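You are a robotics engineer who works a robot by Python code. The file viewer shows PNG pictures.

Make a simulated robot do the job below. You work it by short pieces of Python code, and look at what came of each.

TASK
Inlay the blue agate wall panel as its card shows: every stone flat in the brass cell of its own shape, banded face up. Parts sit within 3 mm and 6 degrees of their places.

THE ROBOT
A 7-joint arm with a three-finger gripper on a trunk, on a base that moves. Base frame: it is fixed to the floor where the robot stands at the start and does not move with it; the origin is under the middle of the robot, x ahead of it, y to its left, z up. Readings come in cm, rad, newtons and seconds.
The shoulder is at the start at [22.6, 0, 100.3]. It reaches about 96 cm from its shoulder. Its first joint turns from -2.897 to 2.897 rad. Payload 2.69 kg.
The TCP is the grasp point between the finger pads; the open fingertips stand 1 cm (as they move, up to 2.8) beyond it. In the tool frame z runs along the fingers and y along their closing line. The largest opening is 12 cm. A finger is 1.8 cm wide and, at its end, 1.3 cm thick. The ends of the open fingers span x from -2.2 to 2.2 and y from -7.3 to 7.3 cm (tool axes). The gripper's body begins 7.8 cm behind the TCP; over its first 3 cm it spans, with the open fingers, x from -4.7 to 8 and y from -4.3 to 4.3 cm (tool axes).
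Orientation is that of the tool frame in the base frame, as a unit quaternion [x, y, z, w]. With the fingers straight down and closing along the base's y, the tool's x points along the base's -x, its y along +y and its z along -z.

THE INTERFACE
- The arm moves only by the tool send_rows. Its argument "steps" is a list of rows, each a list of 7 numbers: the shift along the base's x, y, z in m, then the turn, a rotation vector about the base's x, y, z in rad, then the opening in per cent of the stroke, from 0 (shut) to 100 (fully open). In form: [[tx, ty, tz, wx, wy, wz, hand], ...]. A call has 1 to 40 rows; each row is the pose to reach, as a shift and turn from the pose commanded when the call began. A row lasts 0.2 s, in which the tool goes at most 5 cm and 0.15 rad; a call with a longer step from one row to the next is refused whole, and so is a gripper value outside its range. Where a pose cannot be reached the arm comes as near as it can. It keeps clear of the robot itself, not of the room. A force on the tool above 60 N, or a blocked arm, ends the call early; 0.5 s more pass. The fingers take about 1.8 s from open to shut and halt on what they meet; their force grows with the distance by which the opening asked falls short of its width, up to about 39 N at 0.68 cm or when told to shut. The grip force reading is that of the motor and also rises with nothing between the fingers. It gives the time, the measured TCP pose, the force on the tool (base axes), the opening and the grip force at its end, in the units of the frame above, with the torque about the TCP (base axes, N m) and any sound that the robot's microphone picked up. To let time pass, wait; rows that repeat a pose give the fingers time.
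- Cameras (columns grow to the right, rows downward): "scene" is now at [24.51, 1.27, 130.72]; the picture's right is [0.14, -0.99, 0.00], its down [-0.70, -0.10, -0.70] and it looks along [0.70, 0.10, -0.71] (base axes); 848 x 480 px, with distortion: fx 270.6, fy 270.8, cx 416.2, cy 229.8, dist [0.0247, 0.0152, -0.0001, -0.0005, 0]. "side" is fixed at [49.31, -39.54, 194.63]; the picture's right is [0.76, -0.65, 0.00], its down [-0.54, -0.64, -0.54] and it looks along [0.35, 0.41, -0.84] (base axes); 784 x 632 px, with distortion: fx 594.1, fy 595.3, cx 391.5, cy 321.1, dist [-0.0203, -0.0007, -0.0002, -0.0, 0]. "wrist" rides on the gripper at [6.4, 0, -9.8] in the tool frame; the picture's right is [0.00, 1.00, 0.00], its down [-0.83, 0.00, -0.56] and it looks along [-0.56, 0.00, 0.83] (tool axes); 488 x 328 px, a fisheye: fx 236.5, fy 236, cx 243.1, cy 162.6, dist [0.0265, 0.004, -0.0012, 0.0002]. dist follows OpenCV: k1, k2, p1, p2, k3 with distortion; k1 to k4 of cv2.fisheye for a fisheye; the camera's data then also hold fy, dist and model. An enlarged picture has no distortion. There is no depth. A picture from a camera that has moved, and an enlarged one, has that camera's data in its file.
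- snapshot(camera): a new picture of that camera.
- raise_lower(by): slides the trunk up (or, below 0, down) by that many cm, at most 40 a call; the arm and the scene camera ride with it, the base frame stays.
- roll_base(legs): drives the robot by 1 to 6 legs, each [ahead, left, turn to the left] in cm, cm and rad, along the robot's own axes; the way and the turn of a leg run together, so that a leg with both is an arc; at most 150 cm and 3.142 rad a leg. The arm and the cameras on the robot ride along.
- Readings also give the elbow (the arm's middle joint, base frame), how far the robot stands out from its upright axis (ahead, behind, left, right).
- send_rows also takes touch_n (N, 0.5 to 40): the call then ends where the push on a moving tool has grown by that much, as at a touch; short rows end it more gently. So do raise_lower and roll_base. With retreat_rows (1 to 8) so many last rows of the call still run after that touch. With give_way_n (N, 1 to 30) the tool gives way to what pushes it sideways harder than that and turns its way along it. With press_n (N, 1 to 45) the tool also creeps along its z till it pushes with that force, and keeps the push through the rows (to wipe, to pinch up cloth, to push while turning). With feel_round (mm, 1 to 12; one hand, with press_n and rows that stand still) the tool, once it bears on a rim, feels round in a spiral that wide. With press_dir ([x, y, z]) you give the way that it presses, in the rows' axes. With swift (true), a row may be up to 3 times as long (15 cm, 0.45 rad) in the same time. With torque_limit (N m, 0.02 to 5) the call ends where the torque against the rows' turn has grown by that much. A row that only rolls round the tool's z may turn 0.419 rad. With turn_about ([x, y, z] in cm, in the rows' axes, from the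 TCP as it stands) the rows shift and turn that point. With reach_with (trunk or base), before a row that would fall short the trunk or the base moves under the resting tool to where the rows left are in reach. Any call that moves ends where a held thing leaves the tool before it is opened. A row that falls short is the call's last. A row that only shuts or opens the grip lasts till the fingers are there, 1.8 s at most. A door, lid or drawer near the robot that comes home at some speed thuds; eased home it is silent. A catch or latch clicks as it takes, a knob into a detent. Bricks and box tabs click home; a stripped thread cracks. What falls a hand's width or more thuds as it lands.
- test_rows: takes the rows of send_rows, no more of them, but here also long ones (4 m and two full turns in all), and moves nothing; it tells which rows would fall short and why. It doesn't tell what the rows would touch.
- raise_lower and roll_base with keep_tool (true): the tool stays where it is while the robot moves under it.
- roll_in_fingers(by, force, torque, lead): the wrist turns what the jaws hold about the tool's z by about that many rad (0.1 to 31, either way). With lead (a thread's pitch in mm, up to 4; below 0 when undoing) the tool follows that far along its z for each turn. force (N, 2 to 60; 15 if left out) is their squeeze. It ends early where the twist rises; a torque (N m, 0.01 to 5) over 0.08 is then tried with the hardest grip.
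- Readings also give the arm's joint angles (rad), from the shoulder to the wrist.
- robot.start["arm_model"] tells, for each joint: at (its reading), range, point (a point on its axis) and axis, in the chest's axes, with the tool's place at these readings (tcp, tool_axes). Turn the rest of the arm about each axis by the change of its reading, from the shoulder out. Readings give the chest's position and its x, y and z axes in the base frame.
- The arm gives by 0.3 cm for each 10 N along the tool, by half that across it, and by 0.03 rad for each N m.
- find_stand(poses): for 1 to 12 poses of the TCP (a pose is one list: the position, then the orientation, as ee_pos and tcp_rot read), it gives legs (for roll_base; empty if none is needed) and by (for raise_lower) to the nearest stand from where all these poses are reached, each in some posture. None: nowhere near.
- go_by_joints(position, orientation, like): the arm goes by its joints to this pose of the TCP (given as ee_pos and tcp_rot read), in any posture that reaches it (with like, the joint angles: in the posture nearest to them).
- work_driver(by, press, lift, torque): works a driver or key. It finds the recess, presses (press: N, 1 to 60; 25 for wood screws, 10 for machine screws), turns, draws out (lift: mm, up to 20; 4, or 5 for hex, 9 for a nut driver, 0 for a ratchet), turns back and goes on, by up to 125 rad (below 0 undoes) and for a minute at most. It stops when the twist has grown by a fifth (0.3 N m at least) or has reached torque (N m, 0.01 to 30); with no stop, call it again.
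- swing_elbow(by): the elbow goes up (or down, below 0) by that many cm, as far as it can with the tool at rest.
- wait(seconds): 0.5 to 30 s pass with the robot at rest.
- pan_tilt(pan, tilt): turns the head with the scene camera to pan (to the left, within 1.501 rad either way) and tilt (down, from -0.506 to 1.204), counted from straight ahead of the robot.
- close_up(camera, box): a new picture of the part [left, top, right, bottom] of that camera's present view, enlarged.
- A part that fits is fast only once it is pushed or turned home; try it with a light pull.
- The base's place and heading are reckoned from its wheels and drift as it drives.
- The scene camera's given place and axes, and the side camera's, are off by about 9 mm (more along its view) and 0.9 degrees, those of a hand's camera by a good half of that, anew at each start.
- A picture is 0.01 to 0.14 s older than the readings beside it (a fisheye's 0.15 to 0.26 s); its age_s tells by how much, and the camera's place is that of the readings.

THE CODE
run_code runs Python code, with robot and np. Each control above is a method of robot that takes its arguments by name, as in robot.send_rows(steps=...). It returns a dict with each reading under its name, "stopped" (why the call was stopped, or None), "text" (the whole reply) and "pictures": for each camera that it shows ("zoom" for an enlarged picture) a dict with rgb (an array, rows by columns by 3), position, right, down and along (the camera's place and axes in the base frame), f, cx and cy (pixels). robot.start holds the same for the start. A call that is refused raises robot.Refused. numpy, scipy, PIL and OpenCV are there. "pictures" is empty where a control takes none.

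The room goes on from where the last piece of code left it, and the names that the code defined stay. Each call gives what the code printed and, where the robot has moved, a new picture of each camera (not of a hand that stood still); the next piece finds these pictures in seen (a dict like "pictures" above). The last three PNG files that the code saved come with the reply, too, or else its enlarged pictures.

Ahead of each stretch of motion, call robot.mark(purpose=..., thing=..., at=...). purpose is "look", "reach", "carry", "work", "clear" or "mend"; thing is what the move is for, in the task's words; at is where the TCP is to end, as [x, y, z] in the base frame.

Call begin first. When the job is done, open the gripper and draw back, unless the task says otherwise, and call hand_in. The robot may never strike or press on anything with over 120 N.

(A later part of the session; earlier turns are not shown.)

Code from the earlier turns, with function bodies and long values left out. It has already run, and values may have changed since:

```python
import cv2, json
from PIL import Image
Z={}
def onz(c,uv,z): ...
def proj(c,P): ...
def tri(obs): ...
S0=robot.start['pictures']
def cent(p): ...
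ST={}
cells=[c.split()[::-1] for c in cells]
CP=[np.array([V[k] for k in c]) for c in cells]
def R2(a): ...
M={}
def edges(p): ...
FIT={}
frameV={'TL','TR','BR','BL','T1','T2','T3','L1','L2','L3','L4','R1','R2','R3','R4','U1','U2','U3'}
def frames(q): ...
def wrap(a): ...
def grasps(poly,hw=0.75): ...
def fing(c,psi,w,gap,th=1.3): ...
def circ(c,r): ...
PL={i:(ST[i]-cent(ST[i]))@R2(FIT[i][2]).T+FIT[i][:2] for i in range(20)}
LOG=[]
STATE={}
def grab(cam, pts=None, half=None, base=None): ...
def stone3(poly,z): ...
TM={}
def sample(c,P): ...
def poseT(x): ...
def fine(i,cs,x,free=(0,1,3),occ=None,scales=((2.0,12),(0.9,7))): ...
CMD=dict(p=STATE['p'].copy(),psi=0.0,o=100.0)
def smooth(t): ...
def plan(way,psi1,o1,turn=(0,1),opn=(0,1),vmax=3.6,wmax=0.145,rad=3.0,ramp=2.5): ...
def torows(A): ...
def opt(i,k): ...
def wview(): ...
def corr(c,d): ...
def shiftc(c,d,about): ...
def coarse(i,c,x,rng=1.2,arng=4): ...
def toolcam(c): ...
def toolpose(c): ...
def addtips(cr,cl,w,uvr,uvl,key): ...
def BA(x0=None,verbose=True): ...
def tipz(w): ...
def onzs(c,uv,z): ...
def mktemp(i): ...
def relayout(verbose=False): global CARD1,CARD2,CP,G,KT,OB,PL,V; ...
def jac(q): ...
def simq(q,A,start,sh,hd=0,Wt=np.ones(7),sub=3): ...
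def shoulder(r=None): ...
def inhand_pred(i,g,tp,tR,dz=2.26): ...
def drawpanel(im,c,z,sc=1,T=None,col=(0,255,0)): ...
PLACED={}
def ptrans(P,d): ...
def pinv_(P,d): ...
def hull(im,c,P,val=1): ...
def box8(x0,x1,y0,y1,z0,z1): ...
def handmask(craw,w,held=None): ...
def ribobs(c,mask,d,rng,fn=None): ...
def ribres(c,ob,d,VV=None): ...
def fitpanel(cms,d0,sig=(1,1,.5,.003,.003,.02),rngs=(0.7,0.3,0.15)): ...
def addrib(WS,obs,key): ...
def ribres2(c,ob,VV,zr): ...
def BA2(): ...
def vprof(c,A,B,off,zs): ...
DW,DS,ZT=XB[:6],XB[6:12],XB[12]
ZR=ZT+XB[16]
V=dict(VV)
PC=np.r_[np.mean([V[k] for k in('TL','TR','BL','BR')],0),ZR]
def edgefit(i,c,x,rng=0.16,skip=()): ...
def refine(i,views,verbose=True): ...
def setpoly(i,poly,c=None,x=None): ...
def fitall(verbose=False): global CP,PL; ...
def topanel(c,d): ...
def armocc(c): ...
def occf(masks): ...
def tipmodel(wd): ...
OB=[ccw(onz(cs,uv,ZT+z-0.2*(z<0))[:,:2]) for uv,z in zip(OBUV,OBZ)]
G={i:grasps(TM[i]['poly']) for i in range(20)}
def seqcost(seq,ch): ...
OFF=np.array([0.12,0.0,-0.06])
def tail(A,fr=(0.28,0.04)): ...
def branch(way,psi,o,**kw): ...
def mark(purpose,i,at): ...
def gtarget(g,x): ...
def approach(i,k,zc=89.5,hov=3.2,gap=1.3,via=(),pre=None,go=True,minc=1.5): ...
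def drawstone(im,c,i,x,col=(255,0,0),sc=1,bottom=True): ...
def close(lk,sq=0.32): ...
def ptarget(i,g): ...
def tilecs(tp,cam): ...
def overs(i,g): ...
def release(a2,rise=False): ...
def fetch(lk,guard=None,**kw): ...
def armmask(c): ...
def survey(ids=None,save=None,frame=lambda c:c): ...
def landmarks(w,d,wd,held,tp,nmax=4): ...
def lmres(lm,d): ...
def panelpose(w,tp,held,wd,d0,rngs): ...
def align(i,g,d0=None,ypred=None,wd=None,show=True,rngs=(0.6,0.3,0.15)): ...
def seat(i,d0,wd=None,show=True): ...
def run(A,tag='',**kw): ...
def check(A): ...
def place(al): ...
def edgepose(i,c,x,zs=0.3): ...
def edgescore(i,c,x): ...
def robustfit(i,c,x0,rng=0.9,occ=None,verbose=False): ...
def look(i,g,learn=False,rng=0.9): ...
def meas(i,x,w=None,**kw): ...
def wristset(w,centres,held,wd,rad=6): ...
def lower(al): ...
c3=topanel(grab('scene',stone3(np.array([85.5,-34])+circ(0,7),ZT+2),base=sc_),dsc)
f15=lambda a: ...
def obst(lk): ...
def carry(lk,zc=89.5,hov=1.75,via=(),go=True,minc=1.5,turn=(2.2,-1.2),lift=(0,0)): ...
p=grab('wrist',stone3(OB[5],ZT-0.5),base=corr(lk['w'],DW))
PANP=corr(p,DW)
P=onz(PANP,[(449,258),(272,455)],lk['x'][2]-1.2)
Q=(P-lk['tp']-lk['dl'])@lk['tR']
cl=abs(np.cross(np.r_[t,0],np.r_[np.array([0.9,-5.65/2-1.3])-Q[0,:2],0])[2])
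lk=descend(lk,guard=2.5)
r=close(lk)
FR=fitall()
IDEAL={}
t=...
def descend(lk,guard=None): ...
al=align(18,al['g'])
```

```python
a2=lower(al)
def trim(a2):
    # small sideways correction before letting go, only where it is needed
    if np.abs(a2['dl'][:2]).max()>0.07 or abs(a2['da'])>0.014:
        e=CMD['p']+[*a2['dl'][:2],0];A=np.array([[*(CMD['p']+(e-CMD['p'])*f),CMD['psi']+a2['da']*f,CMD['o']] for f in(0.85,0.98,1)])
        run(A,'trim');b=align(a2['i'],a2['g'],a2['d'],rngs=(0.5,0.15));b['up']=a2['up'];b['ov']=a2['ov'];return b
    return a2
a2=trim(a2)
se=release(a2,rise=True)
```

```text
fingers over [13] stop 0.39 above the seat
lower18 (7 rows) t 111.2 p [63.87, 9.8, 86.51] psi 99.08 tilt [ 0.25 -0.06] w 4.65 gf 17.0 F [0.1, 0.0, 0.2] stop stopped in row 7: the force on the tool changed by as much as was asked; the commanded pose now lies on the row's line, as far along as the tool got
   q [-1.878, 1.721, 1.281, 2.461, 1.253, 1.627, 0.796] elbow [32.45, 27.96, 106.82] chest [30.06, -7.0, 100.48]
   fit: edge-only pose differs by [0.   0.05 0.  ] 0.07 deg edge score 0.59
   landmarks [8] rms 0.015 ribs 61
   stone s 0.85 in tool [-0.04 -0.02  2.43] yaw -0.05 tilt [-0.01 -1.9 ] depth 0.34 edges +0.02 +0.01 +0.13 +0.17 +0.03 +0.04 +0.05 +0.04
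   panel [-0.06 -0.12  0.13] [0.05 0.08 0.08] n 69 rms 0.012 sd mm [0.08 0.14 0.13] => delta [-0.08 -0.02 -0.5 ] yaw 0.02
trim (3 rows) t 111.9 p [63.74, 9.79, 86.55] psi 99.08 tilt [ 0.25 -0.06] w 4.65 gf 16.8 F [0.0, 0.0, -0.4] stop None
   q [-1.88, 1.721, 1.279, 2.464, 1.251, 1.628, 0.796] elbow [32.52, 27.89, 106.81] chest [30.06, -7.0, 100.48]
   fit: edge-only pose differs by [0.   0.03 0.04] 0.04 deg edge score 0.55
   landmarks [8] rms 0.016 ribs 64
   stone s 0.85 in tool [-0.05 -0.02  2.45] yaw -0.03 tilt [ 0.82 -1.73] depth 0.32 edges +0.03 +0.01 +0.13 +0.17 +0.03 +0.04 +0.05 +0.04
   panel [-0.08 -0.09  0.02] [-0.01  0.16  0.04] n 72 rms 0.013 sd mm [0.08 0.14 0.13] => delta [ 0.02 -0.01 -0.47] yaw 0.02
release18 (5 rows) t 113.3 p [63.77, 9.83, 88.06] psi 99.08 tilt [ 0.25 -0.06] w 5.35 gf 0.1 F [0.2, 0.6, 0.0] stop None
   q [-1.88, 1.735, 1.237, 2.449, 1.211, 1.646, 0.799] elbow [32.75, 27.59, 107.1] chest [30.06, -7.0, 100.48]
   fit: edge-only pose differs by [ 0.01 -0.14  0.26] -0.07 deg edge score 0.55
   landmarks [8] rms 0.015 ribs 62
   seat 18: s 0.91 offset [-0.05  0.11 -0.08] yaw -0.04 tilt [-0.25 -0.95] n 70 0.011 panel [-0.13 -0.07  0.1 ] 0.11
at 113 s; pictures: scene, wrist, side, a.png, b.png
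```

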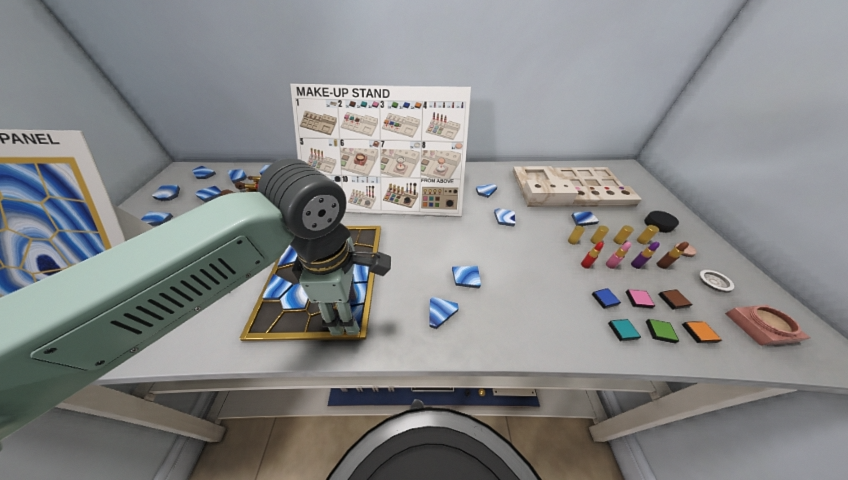

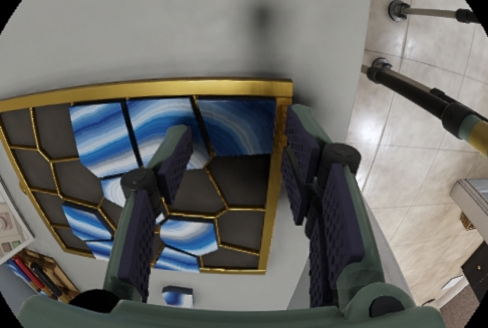

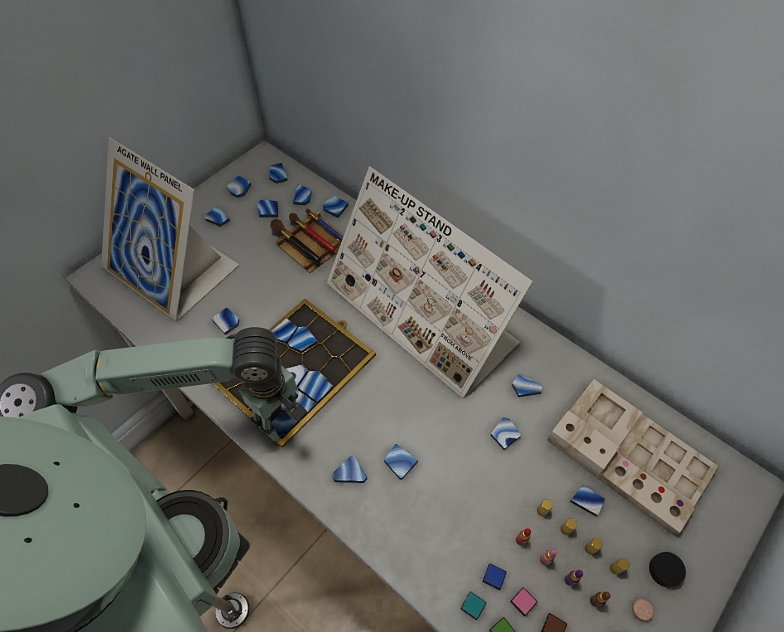

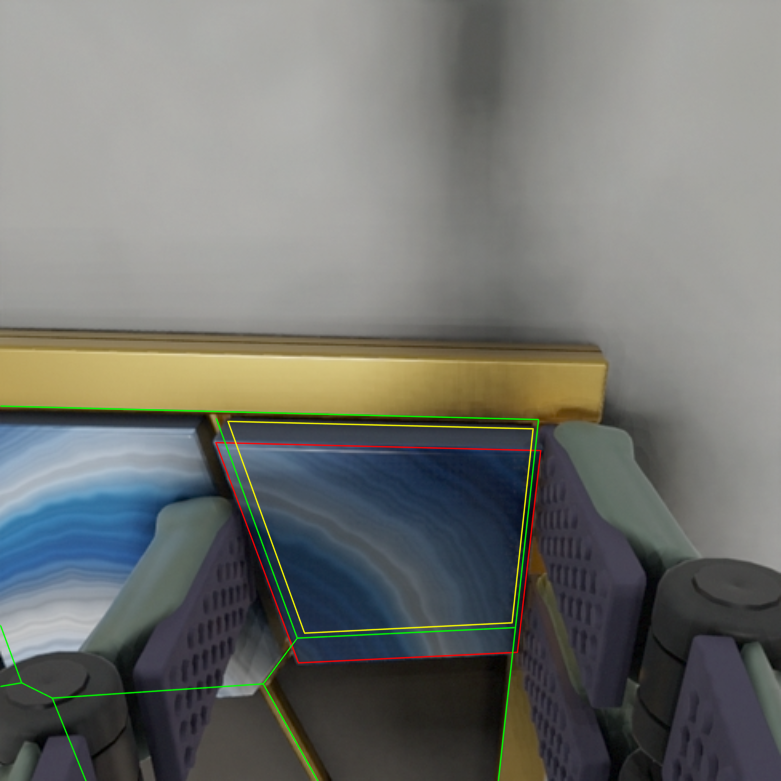

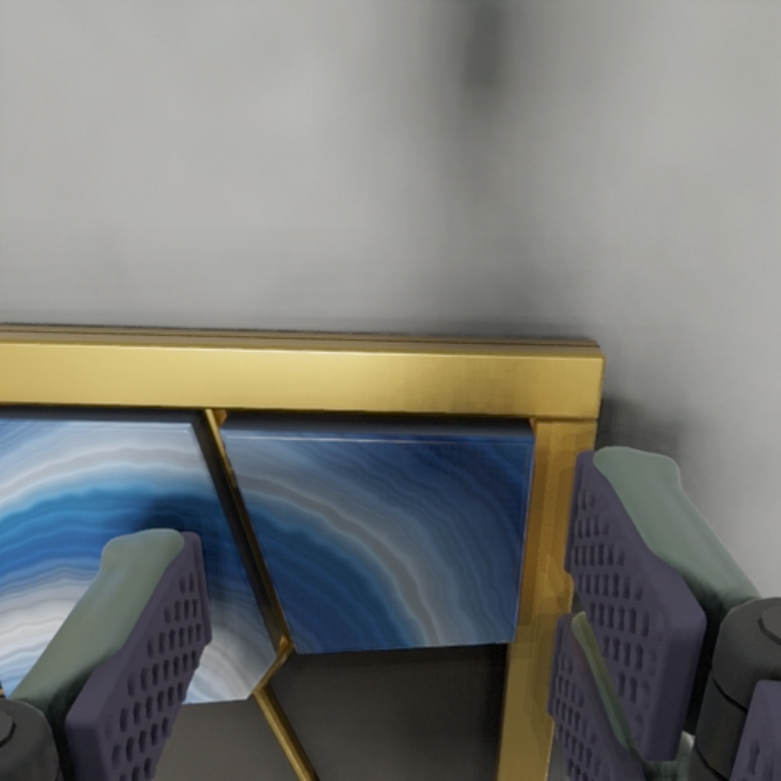

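```python
def lower(al):
    i,g=al['i'],al['g'];assert al['s']>0.6 and np.abs(al['dl'][:2]).max()<0.7 and al['n']>25 and al['rms']<0.035 and np.abs(al['tilt']).max()<3
    ov=overs(i,g);up=al['depth']+0.12 if ov else max(0.1,al['depth']-0.22)
    e=CMD['p']+al['dl']+[0,0,up];H=CMD['p'][2]-e[2];n=max(1,int(np.ceil((H-0.5)/0.42)))
    hs=[H-0.2]+list(np.linspace(H-0.2,0.3,n+1)[1:])+[0.08,0.01,0]
    A=np.array([[*(e+[0,0,h]),CMD['psi']+al['da'],CMD['o']] for h in hs])
    print('   fingers over',ov,'stop %.2f above the seat'%up)
    r=run(A,'lower%d'%i,touch_n=3.5)
    if r['stopped']: CMD.update(p=np.r_[e[:2],max(e[2],min(STATE['p'][2]-OFF[2],e[2]+H))],psi=A[-1,3])
    a2=align(i,g,al['d'],rngs=(0.5,0.15));a2['ov']=ov;a2['up']=up;return a2
OFF=np.array([0.2,0.08,0.0]);GD=0.30
lk=approach(15,2,zc=90.0)
survey()
al=fetch(lk)
```

```text
pred q [-0.48  1.86  1.6   1.42  1.28  1.59  0.7 ] elbow [ 72.27   5.91 110.73] min card 6.2 wall 20.8 limits [1.   0.25 0.96 0.13 1.58 0.35 2.21] | every row is in reach
approach15 (17 rows) t 117.0 p [96.52, -20.89, 88.7] psi 86.84 tilt [ 0.15 -0.33] w 6.18 gf 0.1 F [-0.6, 1.2, -0.3] stop None
   q [-0.489, 1.859, 1.595, 1.417, 1.283, 1.585, 0.698] elbow [72.21, 6.03, 110.18] chest [30.06, -7.0, 100.48]
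   fit: edge-only pose differs by [-0.01 -0.03  0.11] -0.12 deg edge score 0.89
   look 15 s 0.97 moved [-0.34  0.11 -0.15] -0.01 delta [-0.17  0.06 -3.32] in tool [-0.07  0.18  3.32] yaw -0.26
   survey 8:(+0.01 +0.11 +0.1 s0.71)
down15 (5 rows) t 118.1 p [96.41, -20.77, 85.39] psi 86.27 tilt [ 0.31 -0.33] w 6.18 gf 0.1 F [0.2, -0.9, -0.6] stop None
   q [-0.496, 1.817, 1.628, 1.45, 1.319, 1.539, 0.693] elbow [72.37, 6.31, 109.28] chest [30.06, -7.0, 100.48]
   fit: edge-only pose differs by [-0.01 -0.02  0.07] -0.07 deg edge score 0.89
   look 15 s 0.97 moved [ 0.06  0.02 -0.1 ] -0.02 delta [-0.04  0.03 -0.05] in tool [-0.03  0.05  0.05] yaw 0.23
close15 (w 4.93) (1 rows) t 119.2 p [96.39, -20.78, 85.4] psi 86.27 tilt [ 0.31 -0.33] w 4.96 gf 14.6 F [-0.6, 0.5, 0.6] stop None
   q [-0.496, 1.817, 1.628, 1.452, 1.319, 1.538, 0.691] elbow [72.37, 6.31, 109.28] chest [30.06, -7.0, 100.48]
   pred q [-1.92  2.02  1.44  2.25  1.14  1.39 -0.57] elbow [ 32.13  24.51 116.41] min card 4.3 wall 21.0 limits [0.94 0.11 0.94 0.32 1.55 0.42 2.31] | every row is in reach
carry15 (20 rows) t 123.5 p [67.12, 16.71, 87.85] psi -165.18 tilt [0.11 0.01] w 4.96 gf 15.3 F [1.1, 0.1, -0.1] stop None
   q [-1.897, 1.861, 1.374, 2.243, 1.225, 1.538, -0.627] elbow [32.5, 26.32, 111.38] chest [30.06, -7.0, 100.48]
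   fit: edge-only pose differs by [ 0.04 -0.01  0.11] -0.50 deg edge score 0.67
   landmarks [8, 19, 10] rms 0.015 ribs 92
   stone s 0.91 in tool [-0.02 -0.01  2.4 ] yaw -0.46 tilt [-0.02  0.35] depth 0.35 edges +0.03 +0.04 +0.05 +0.05 -0.02 -0.10 +0.01 +0.02 +0.01
   panel [ 0.08 -0.01 -0.03] [-0.13  0.08 -0.02] n 116 rms 0.018 sd mm [0.06 0.06 0.16] => delta [ 0.05 -0.08 -1.88] yaw 0.34
at 124 s; pictures: scene, wrist, side, l.png, a.png
```

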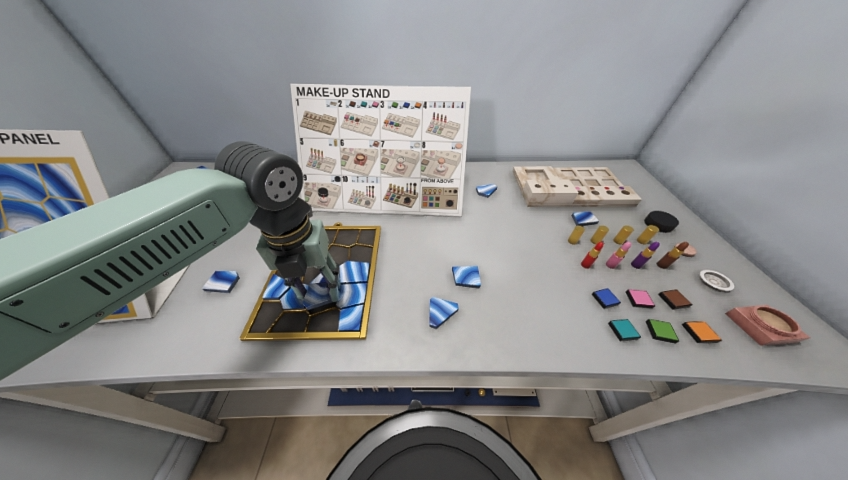

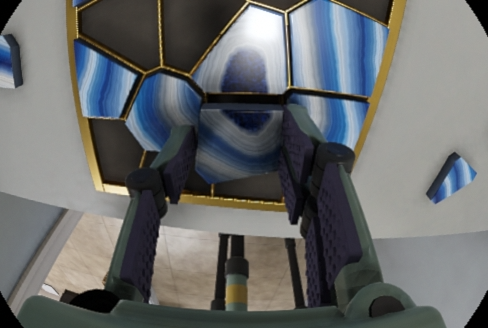

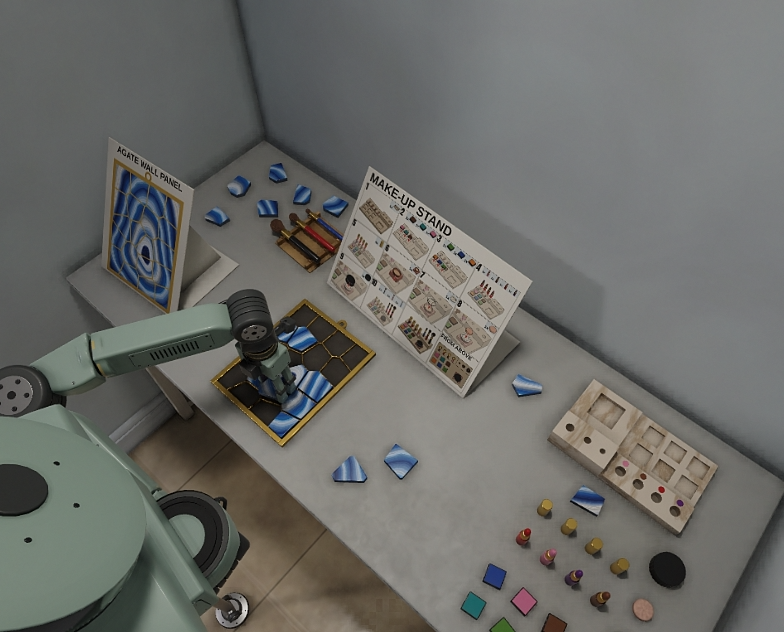

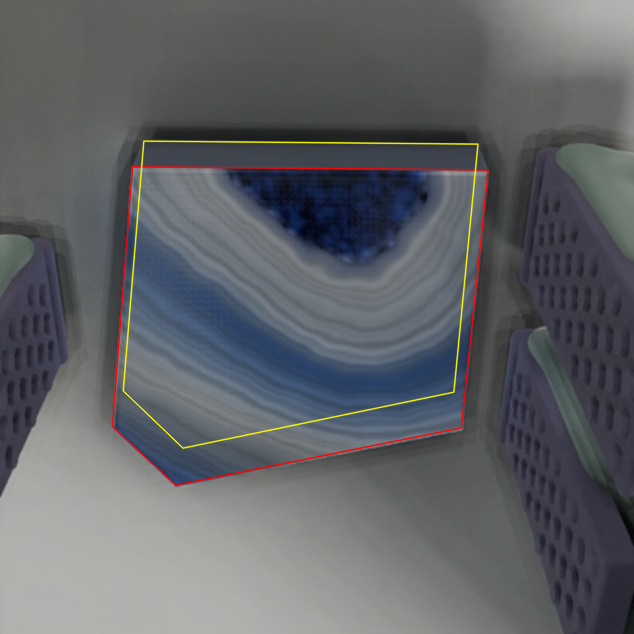

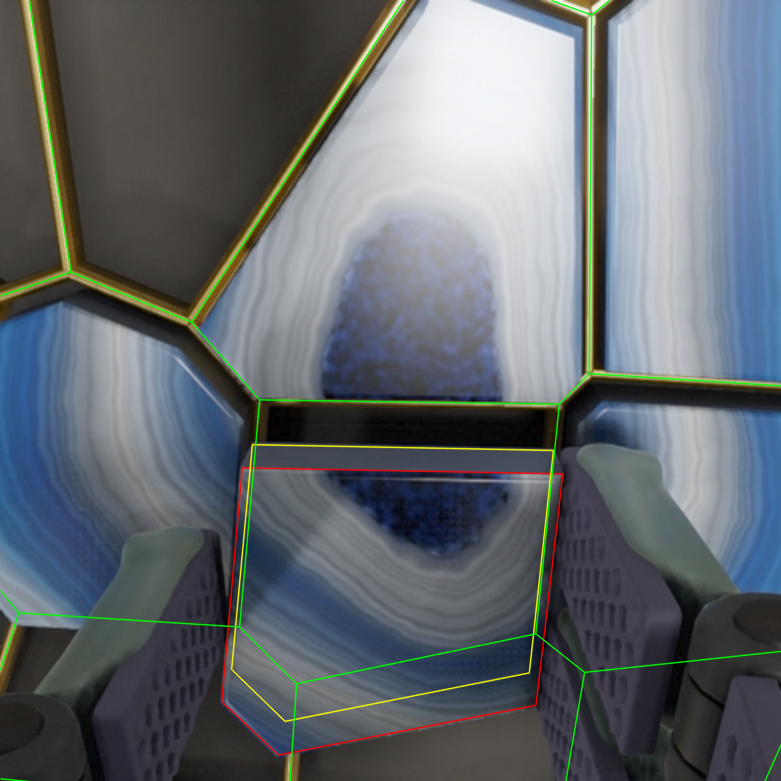

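```python
def put(al):
    a2=trim(lower(al));return release(a2,rise=bool(a2['ov']))
se=put(al)
```

```text
fingers over [19, 13] stop 0.47 above the seat
lower15 (7 rows) t 125.3 p [67.17, 16.68, 86.61] psi -164.83 tilt [0. 0.] w 4.96 gf 15.4 F [0.1, -0.2, 0.2] stop stopped in row 6: the force on the tool changed by as much as was asked; the commanded pose now lies on the row's line, as far along as the tool got
   q [-1.892, 1.85, 1.407, 2.255, 1.253, 1.517, -0.644] elbow [32.6, 26.79, 110.71] chest [30.06, -7.0, 100.48]
   fit: edge-only pose differs by [0.04 0.   0.12] 0.17 deg edge score 0.66
   landmarks [8, 19, 10] rms 0.016 ribs 84
   stone s 0.91 in tool [-0.02 -0.01  2.39] yaw -0.44 tilt [0.11 0.28] depth 0.36 edges +0.03 +0.04 +0.05 +0.06 -0.02 -0.10 +0.15 +0.02 +0.00
   panel [-0.13 -0.03  0.05] [-0.11  0.12 -0.03] n 108 rms 0.014 sd mm [0.06 0.06 0.14] => delta [-0.04  0.01 -0.51] yaw -0.19
release15 (5 rows) t 126.9 p [67.18, 16.55, 88.01] psi -164.83 tilt [0. 0.] w 5.7 gf 0.0 F [0.6, 0.1, -0.4] stop None
   q [-1.895, 1.866, 1.37, 2.241, 1.218, 1.538, -0.637] elbow [32.08, 26.44, 111.48] chest [30.06, -7.0, 100.49]
   fit: edge-only pose differs by [0.02 0.   0.1 ] -0.06 deg edge score 0.61
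   landmarks [8, 19, 10] rms 0.015 ribs 94
   seat 15: s 0.96 offset [-0.02 -0.05 -0.04] yaw 0.58 tilt [ 0.44 -0.15] n 118 0.015 panel [-0.08 -0.09  0.28] -0.05
at 127 s; pictures: scene, wrist, side, a.png, b.png
```

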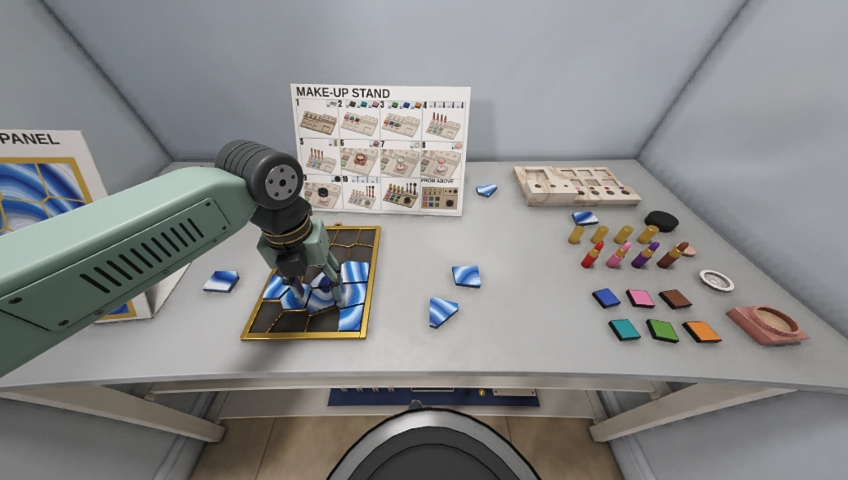

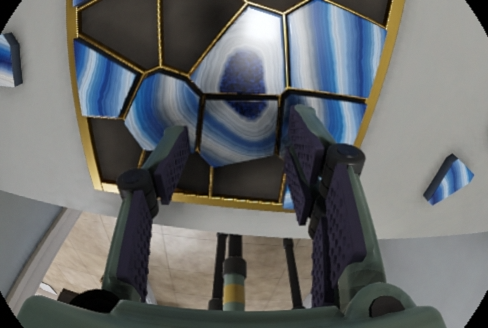

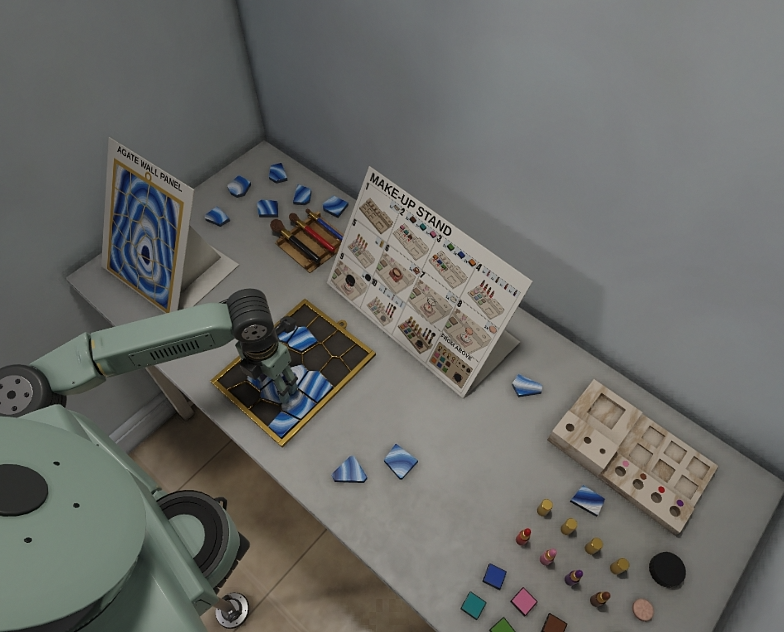

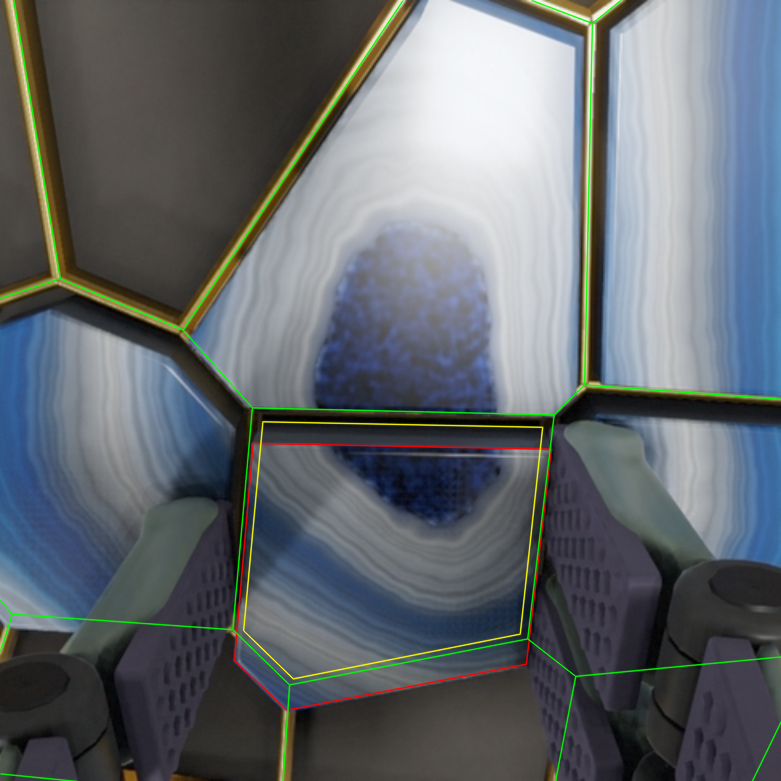

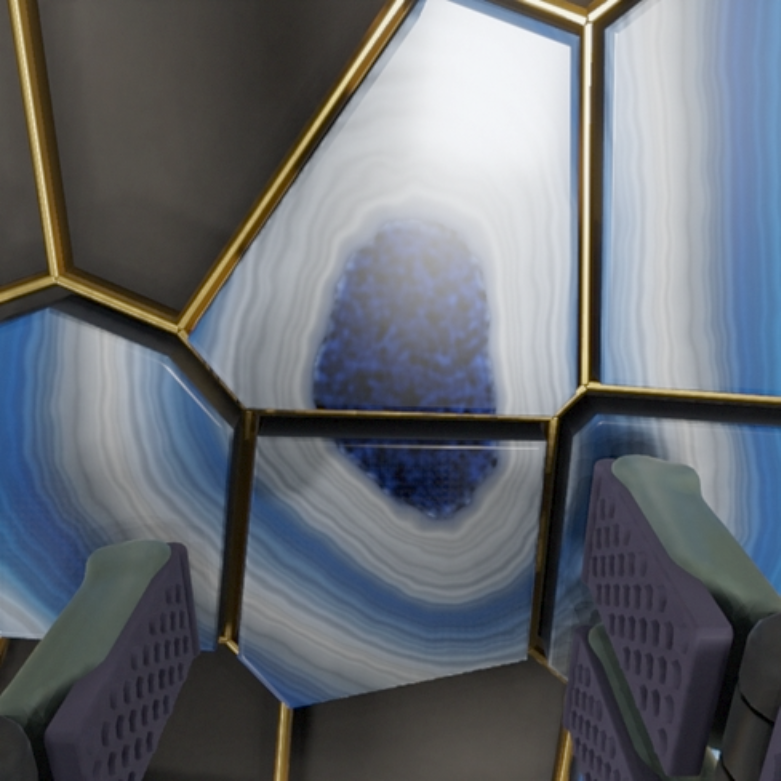

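```python
lk=approach(17,1,zc=93.0,hov=4.0,gap=1.1)
survey()
c=corr(lk['w'],DW);im=cv2.resize((255*(c['rgb']/255.)**0.7).astype(np.uint8),None,fx=2.5,fy=2.5,interpolation=cv2.INTER_CUBIC)
def drawfoot(lk,sc=2.5):
    c=corr(lk['w'],DW);im=cv2.resize((255*(c['rgb']/255.)**0.7).astype(np.uint8),None,fx=sc,fy=sc,interpolation=cv2.INTER_CUBIC);g=lk['g'];tg,psi=gtarget(g,lk['x'])
    for f in fing(tg[:2],psi,g['w'],(STATE['r']['grip_width']-g['w'])/2): cv2.polylines(im,[((proj(c,stone3(f,lk['x'][2]-1.2))+.5)*sc).astype(np.int32)],True,(255,0,0),1)
    Image.fromarray(im[:int(260*sc),int(80*sc):int(410*sc)]).save('b.png')
drawfoot(lk)
```

```text
pred q [0.09 1.82 1.67 0.85 1.32 1.66 0.33] elbow [ 74.63 -13.41 108.96] min card 11.0 wall 21.4 limits [0.96 0.16 0.9  0.34 1.54 0.31 2.31] | every row is in reach
approach17 (23 rows) t 131.9 p [98.77, -40.08, 89.61] psi 107.50 tilt [ 0.12 -0.23] w 5.01 gf 0.0 F [-0.4, 0.2, -0.3] stop None
   q [0.077, 1.796, 1.616, 0.853, 1.372, 1.679, 0.328] elbow [74.94, -13.31, 108.36] chest [30.06, -7.01, 100.53]
   fit: edge-only pose differs by [ 0.   -0.01  0.05] 0.19 deg edge score 0.97
   look 17 s 0.89 moved [-0.13  0.28 -0.01] 0.07 delta [-0.18  0.26 -4.01] in tool [-0.31  0.11  4.01] yaw -0.11
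   survey 19:(-0.05 -0.06 +0.5 s0.98) 10:(+0.08 +0.03 -0.3 s0.99) 8:(-0.01 +0.11 +0.1 s1.00) 13:(-0.03 -0.02 +0.0 s0.98) 9:(+0.08 +0.06 +0.3 s0.99) 6:(-0.04 +0.01 -0.2 s0.99) 16:(-0.01 +0.01 -0.3 s0.98) 18:(-0.04 +0.06 +0.1 s0.97) 15:(+0.01 -0.02 +0.4 s0.99)
at 132 s; pictures: scene, wrist, side, l.png, b.png
```

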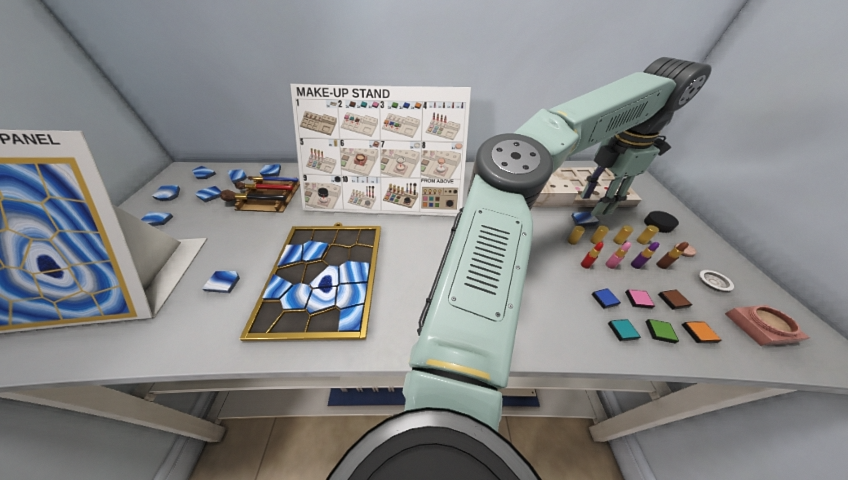

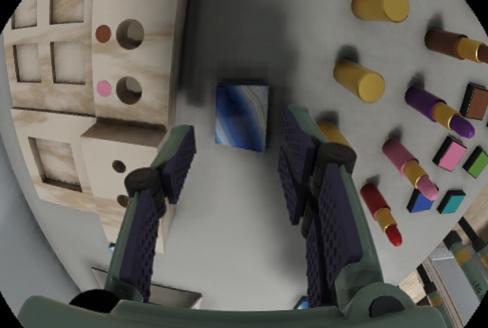

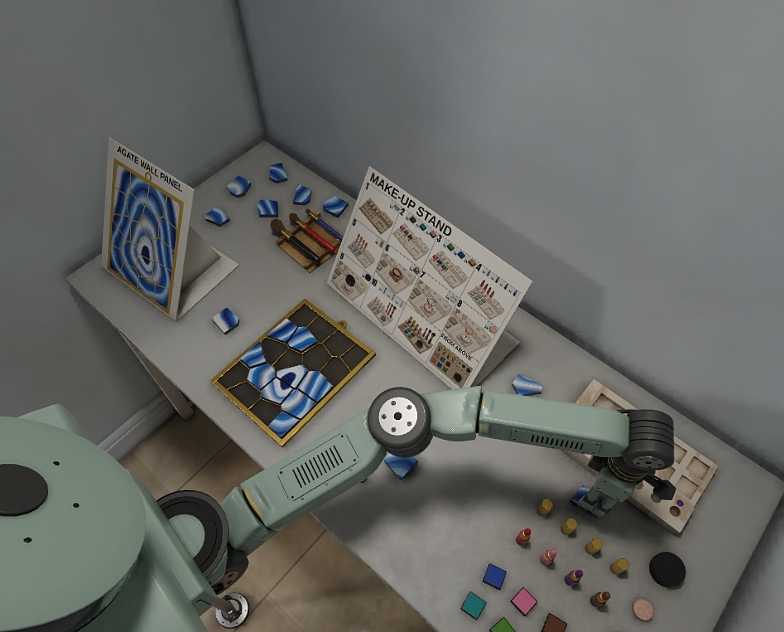

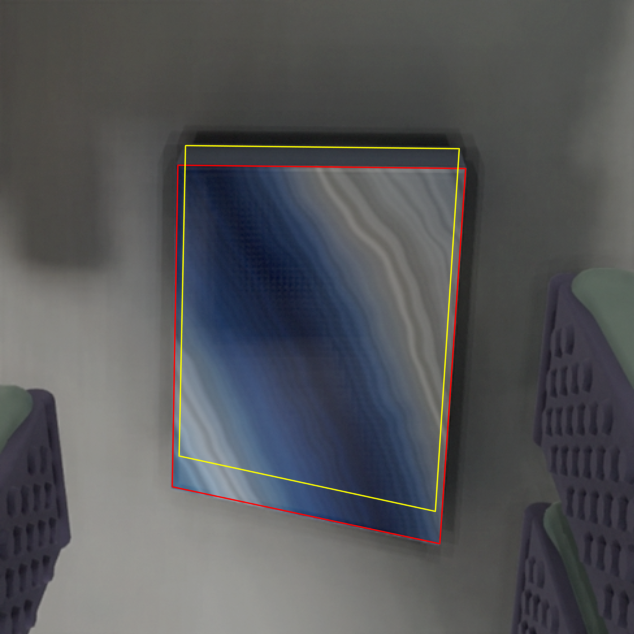

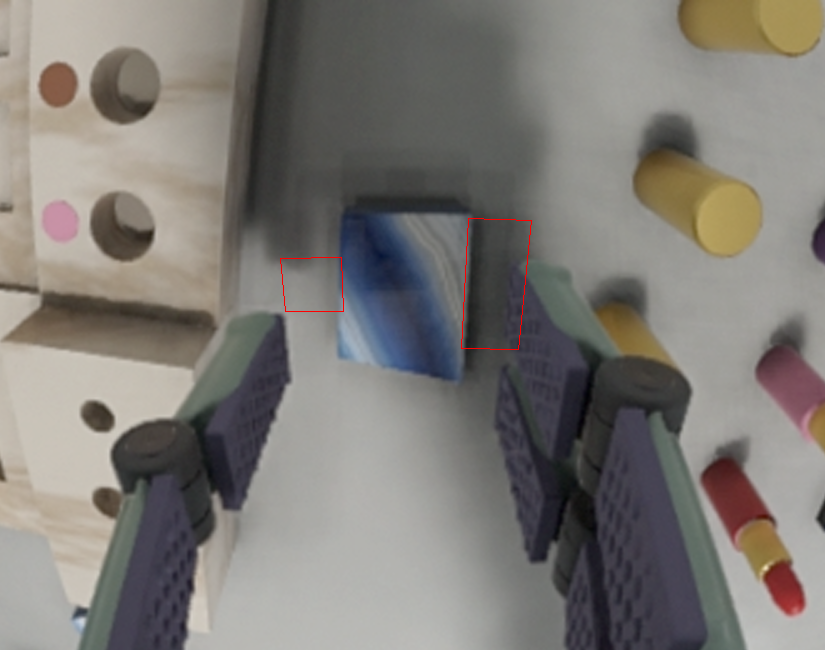

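```python
al=fetch(lk,guard=2.5,zc=93.0,turn=(7,-1.2),via=[[88,-10,91.5]])
```

```text
down17 (6 rows) t 134.1 p [98.61, -39.91, 85.53] psi 107.50 tilt [ 0.12 -0.23] w 5.01 gf 0.0 F [-0.2, 0.1, 0.0] stop None
   q [0.042, 1.745, 1.635, 0.93, 1.393, 1.62, 0.293] elbow [75.52, -12.35, 106.51] chest [30.06, -7.0, 100.53]
   fit: edge-only pose differs by [-0.   -0.01  0.03] -0.00 deg edge score 0.97
   look 17 s 0.90 moved [-0.1  -0.06  0.02] -0.05 delta [-0.01 -0.02  0.06] in tool [ 0.01  0.02 -0.06] yaw -0.10
close17 (w 3.80) (1 rows) t 135.2 p [98.6, -39.91, 85.52] psi 107.50 tilt [ 0.12 -0.23] w 3.8 gf 14.8 F [0.8, -0.1, -0.5] stop None
   q [0.042, 1.745, 1.635, 0.93, 1.393, 1.62, 0.293] elbow [75.52, -12.35, 106.51] chest [30.06, -7.0, 100.53]
   pred q [-1.36  1.86  1.51  1.82  1.28  1.55 -0.61] elbow [ 50.7   25.96 111.04] min card 6.5 wall 21.5 limits [1.5  0.25 0.93 0.71 1.47 0.29 2.34] | every row is in reach
carry17 (22 rows) t 139.9 p [84.46, 12.89, 87.94] psi -171.74 tilt [0.33 0.14] w 3.8 gf 14.8 F [0.0, 0.3, -1.1] stop None
   q [-1.36, 1.855, 1.508, 1.822, 1.285, 1.555, -0.614] elbow [50.67, 26.08, 110.85] chest [30.1, -6.96, 100.45]
   fit: edge-only pose differs by [ 0.02 -0.    0.1 ] 0.38 deg edge score 0.82
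   landmarks [9, 8] rms 0.044 ribs 54
   stone s 0.81 in tool [-0.   -0.02  2.46] yaw -0.23 tilt [1.71 0.12] depth 0.33 edges +0.05 +0.04 +0.02 +0.02 +0.00 +0.00 +0.03 +0.01
   panel [ 0.09 -0.11  0.08] [0.02 0.03 0.05] n 70 rms 0.027 sd mm [0.19 0.12 0.28] => delta [ 0.07 -0.01 -1.8 ] yaw 0.23
at 140 s; pictures: scene, wrist, side, l.png, a.png
```

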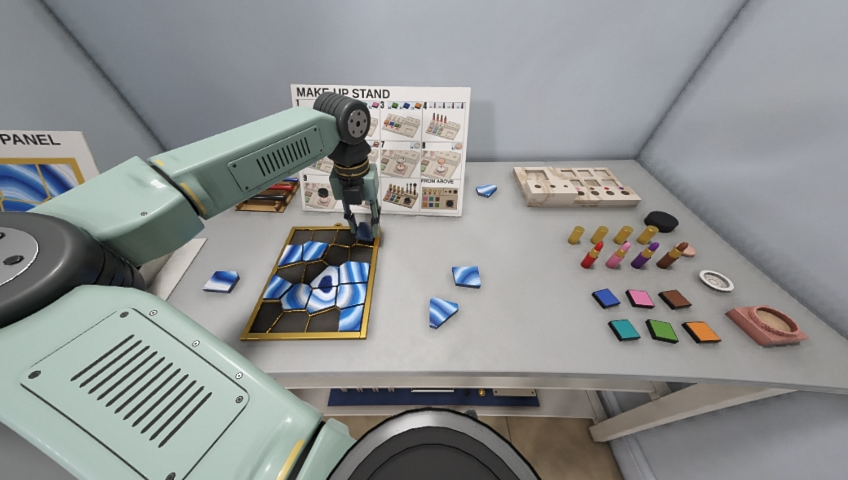

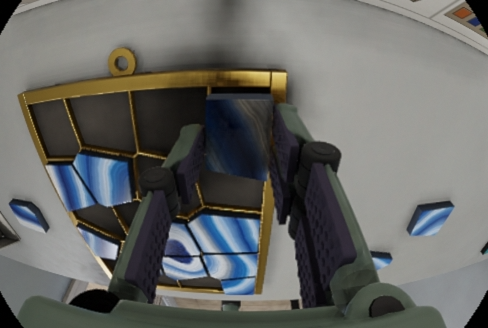

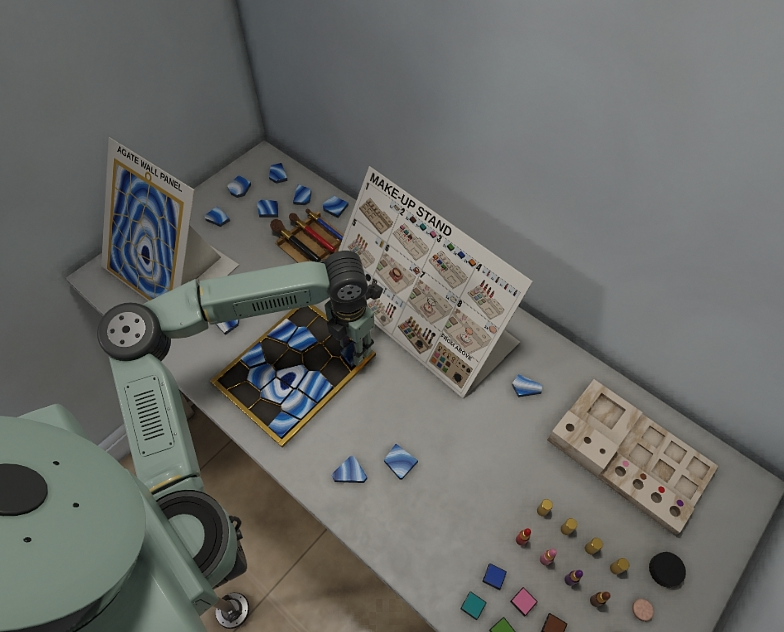

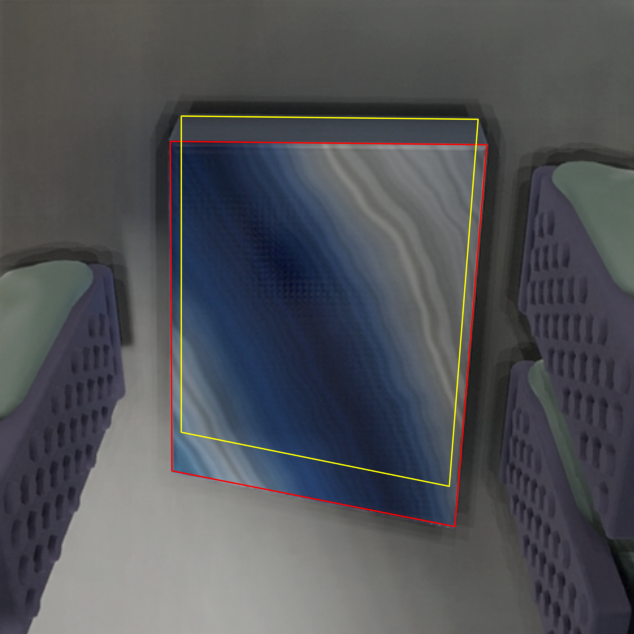

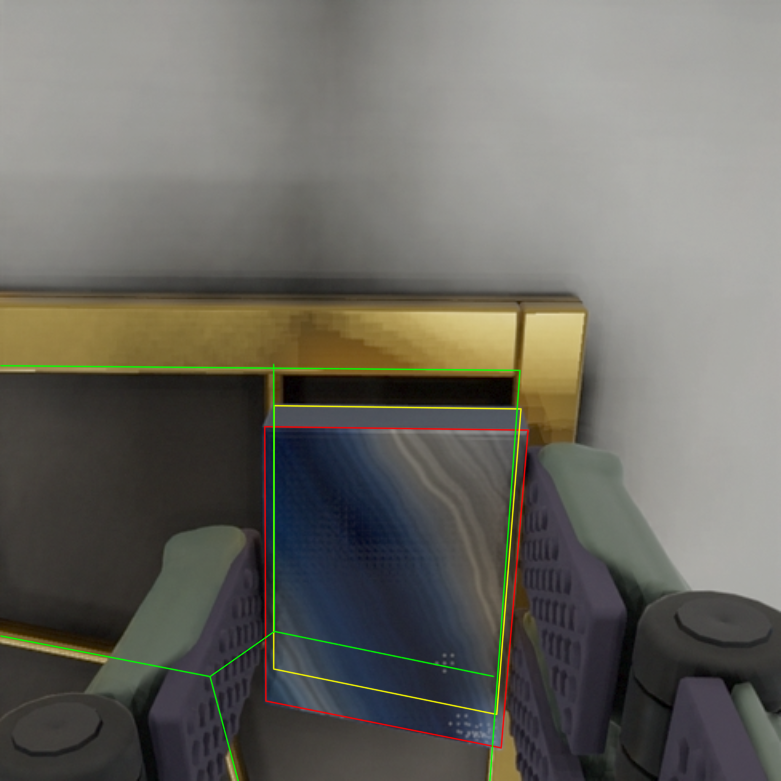

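```python
se=put(al)
lk=approach(11,2)
survey()
```

```text
fingers over [] stop 0.11 above the seat
lower17 (7 rows) t 141.6 p [84.52, 12.77, 86.62] psi -171.28 tilt [0.22 0.13] w 3.8 gf 14.7 F [-2.4, -0.7, -1.7] stop stopped in row 6: the force on the tool changed by as much as was asked; the commanded pose now lies on the row's line, as far along as the tool got
   q [-1.36, 1.841, 1.531, 1.833, 1.302, 1.538, -0.627] elbow [50.99, 25.95, 110.22] chest [30.09, -6.97, 100.45]
   fit: edge-only pose differs by [ 0.03 -0.    0.12] 0.15 deg edge score 0.77
   landmarks [9] rms 0.045 ribs 53
   stone s 0.81 in tool [-0.   -0.02  2.46] yaw -0.22 tilt [2.74 0.68] depth 0.34 edges +0.06 +0.04 +0.03 +0.02 +0.00 +0.17 +0.03 +0.02
   panel [ 0.04 -0.05  0.12] [ 0.16 -0.14 -0.1 ] n 61 rms 0.020 sd mm [0.29 0.26 0.32] => delta [ 0.01 -0.05 -0.43] yaw -0.24
Traceback (most recent call last):
  File "code77", line 1, in <module>
    se=put(al)
  File "code74", line 2, in put
    a2=trim(lower(al));return release(a2,rise=bool(a2['ov']))
                              ~~~~~~~^^^^^^^^^^^^^^^^^^^^^^^^
  File "code50", line 3, in release
    i,g=a2['i'],a2['g'];assert np.abs(a2['dl'][:2]).max()<0.13 and abs(a2['da'])<0.025 and -a2['dl'][2]<a2['up']+0.2,a2['dl']
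                               ^^^^^^^^^^^^^^^^^^^^^^^^^^^^^^^^^^^^^^^^^^^^^^^^^^^^^^^^^^^^^^^^^^^^^^^^^^^^^^^^^^^^^
AssertionError: [ 0.01 -0.05 -0.43]
at 142 s; pictures: scene, wrist, side, a.png
```

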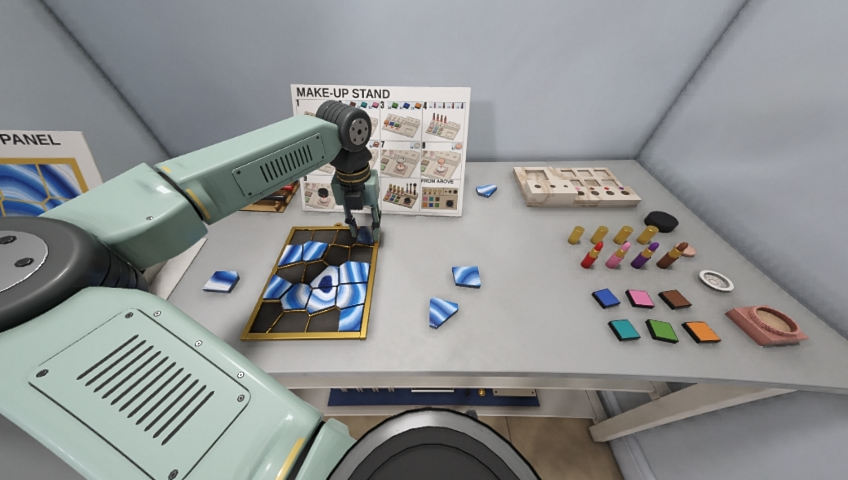

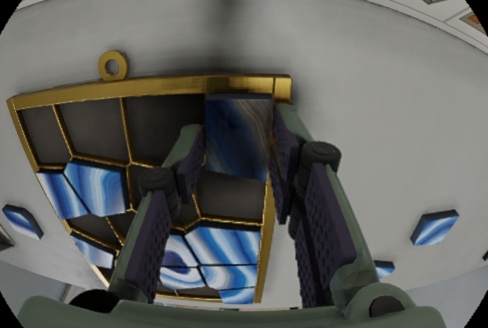

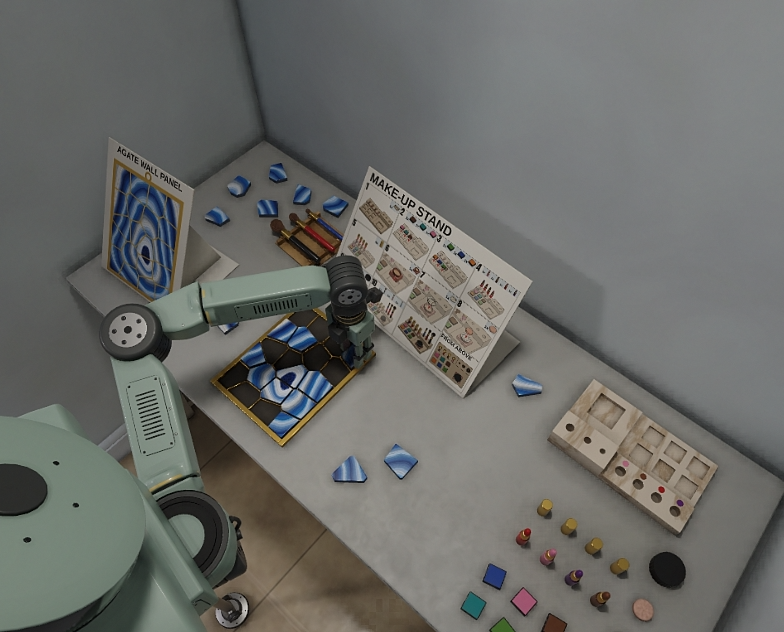

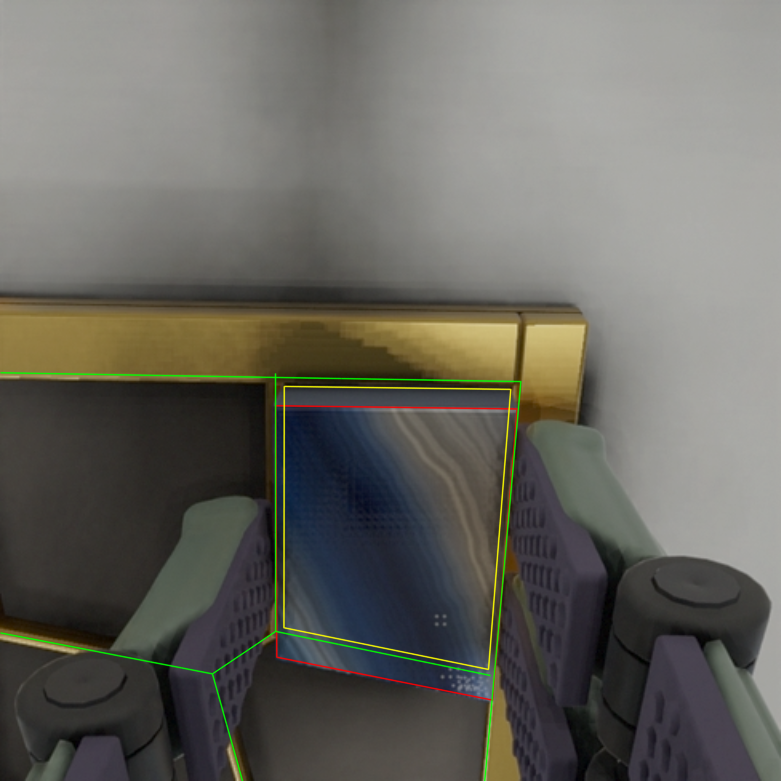

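```python
print(LOG[-1]['wrist_torque'],LOG[-2]['wrist_torque'])
i=17;g=al['g'];w=wview();tp,tR=toolpose(w);y,s,p=meas(i,inhand_pred(i,g,tp,tR,2.46),w)
pc=corr(p,DW);ye=edgepose(i,pc,y);print(y,ye)
q=grab('wrist',stone3(np.array([V['T3'],V['TR']]),ZR+0.3),base=corr(w,DW))
Image.fromarray(cv2.resize((255*(q['rgb']/255.)**0.55).astype(np.uint8),None,fx=2,fy=2,interpolation=cv2.INTER_CUBIC)).save('a.png')
c=corr(grab('side',stone3(FIT[17][:2]+circ(0,5),ZR),base=corr(S0['side'],DS)),DS);im=(255*(c['rgb']/255.)**0.7).astype(np.uint8);Image.fromarray(im).save('b.png')
sc_=robot.snapshot(camera='scene')['pictures']['scene']
c=grab('scene',stone3(FIT[17][:2]+circ(0,4),ZR+1),base=sc_);Image.fromarray((255*(c['rgb']/255.)**0.7).astype(np.uint8)).save('c.png')
```

```text
[0.0, 0.04, -0.02] [0.03, -0.03, 0.02]
   fit: edge-only pose differs by [0.03 0.01 0.1 ] 0.44 deg edge score 0.81
[84.57 12.66 84.12 -4.87] [84.6  12.67 84.22 -4.86]
at 142 s; pictures: a.png, b.png, c.png
```

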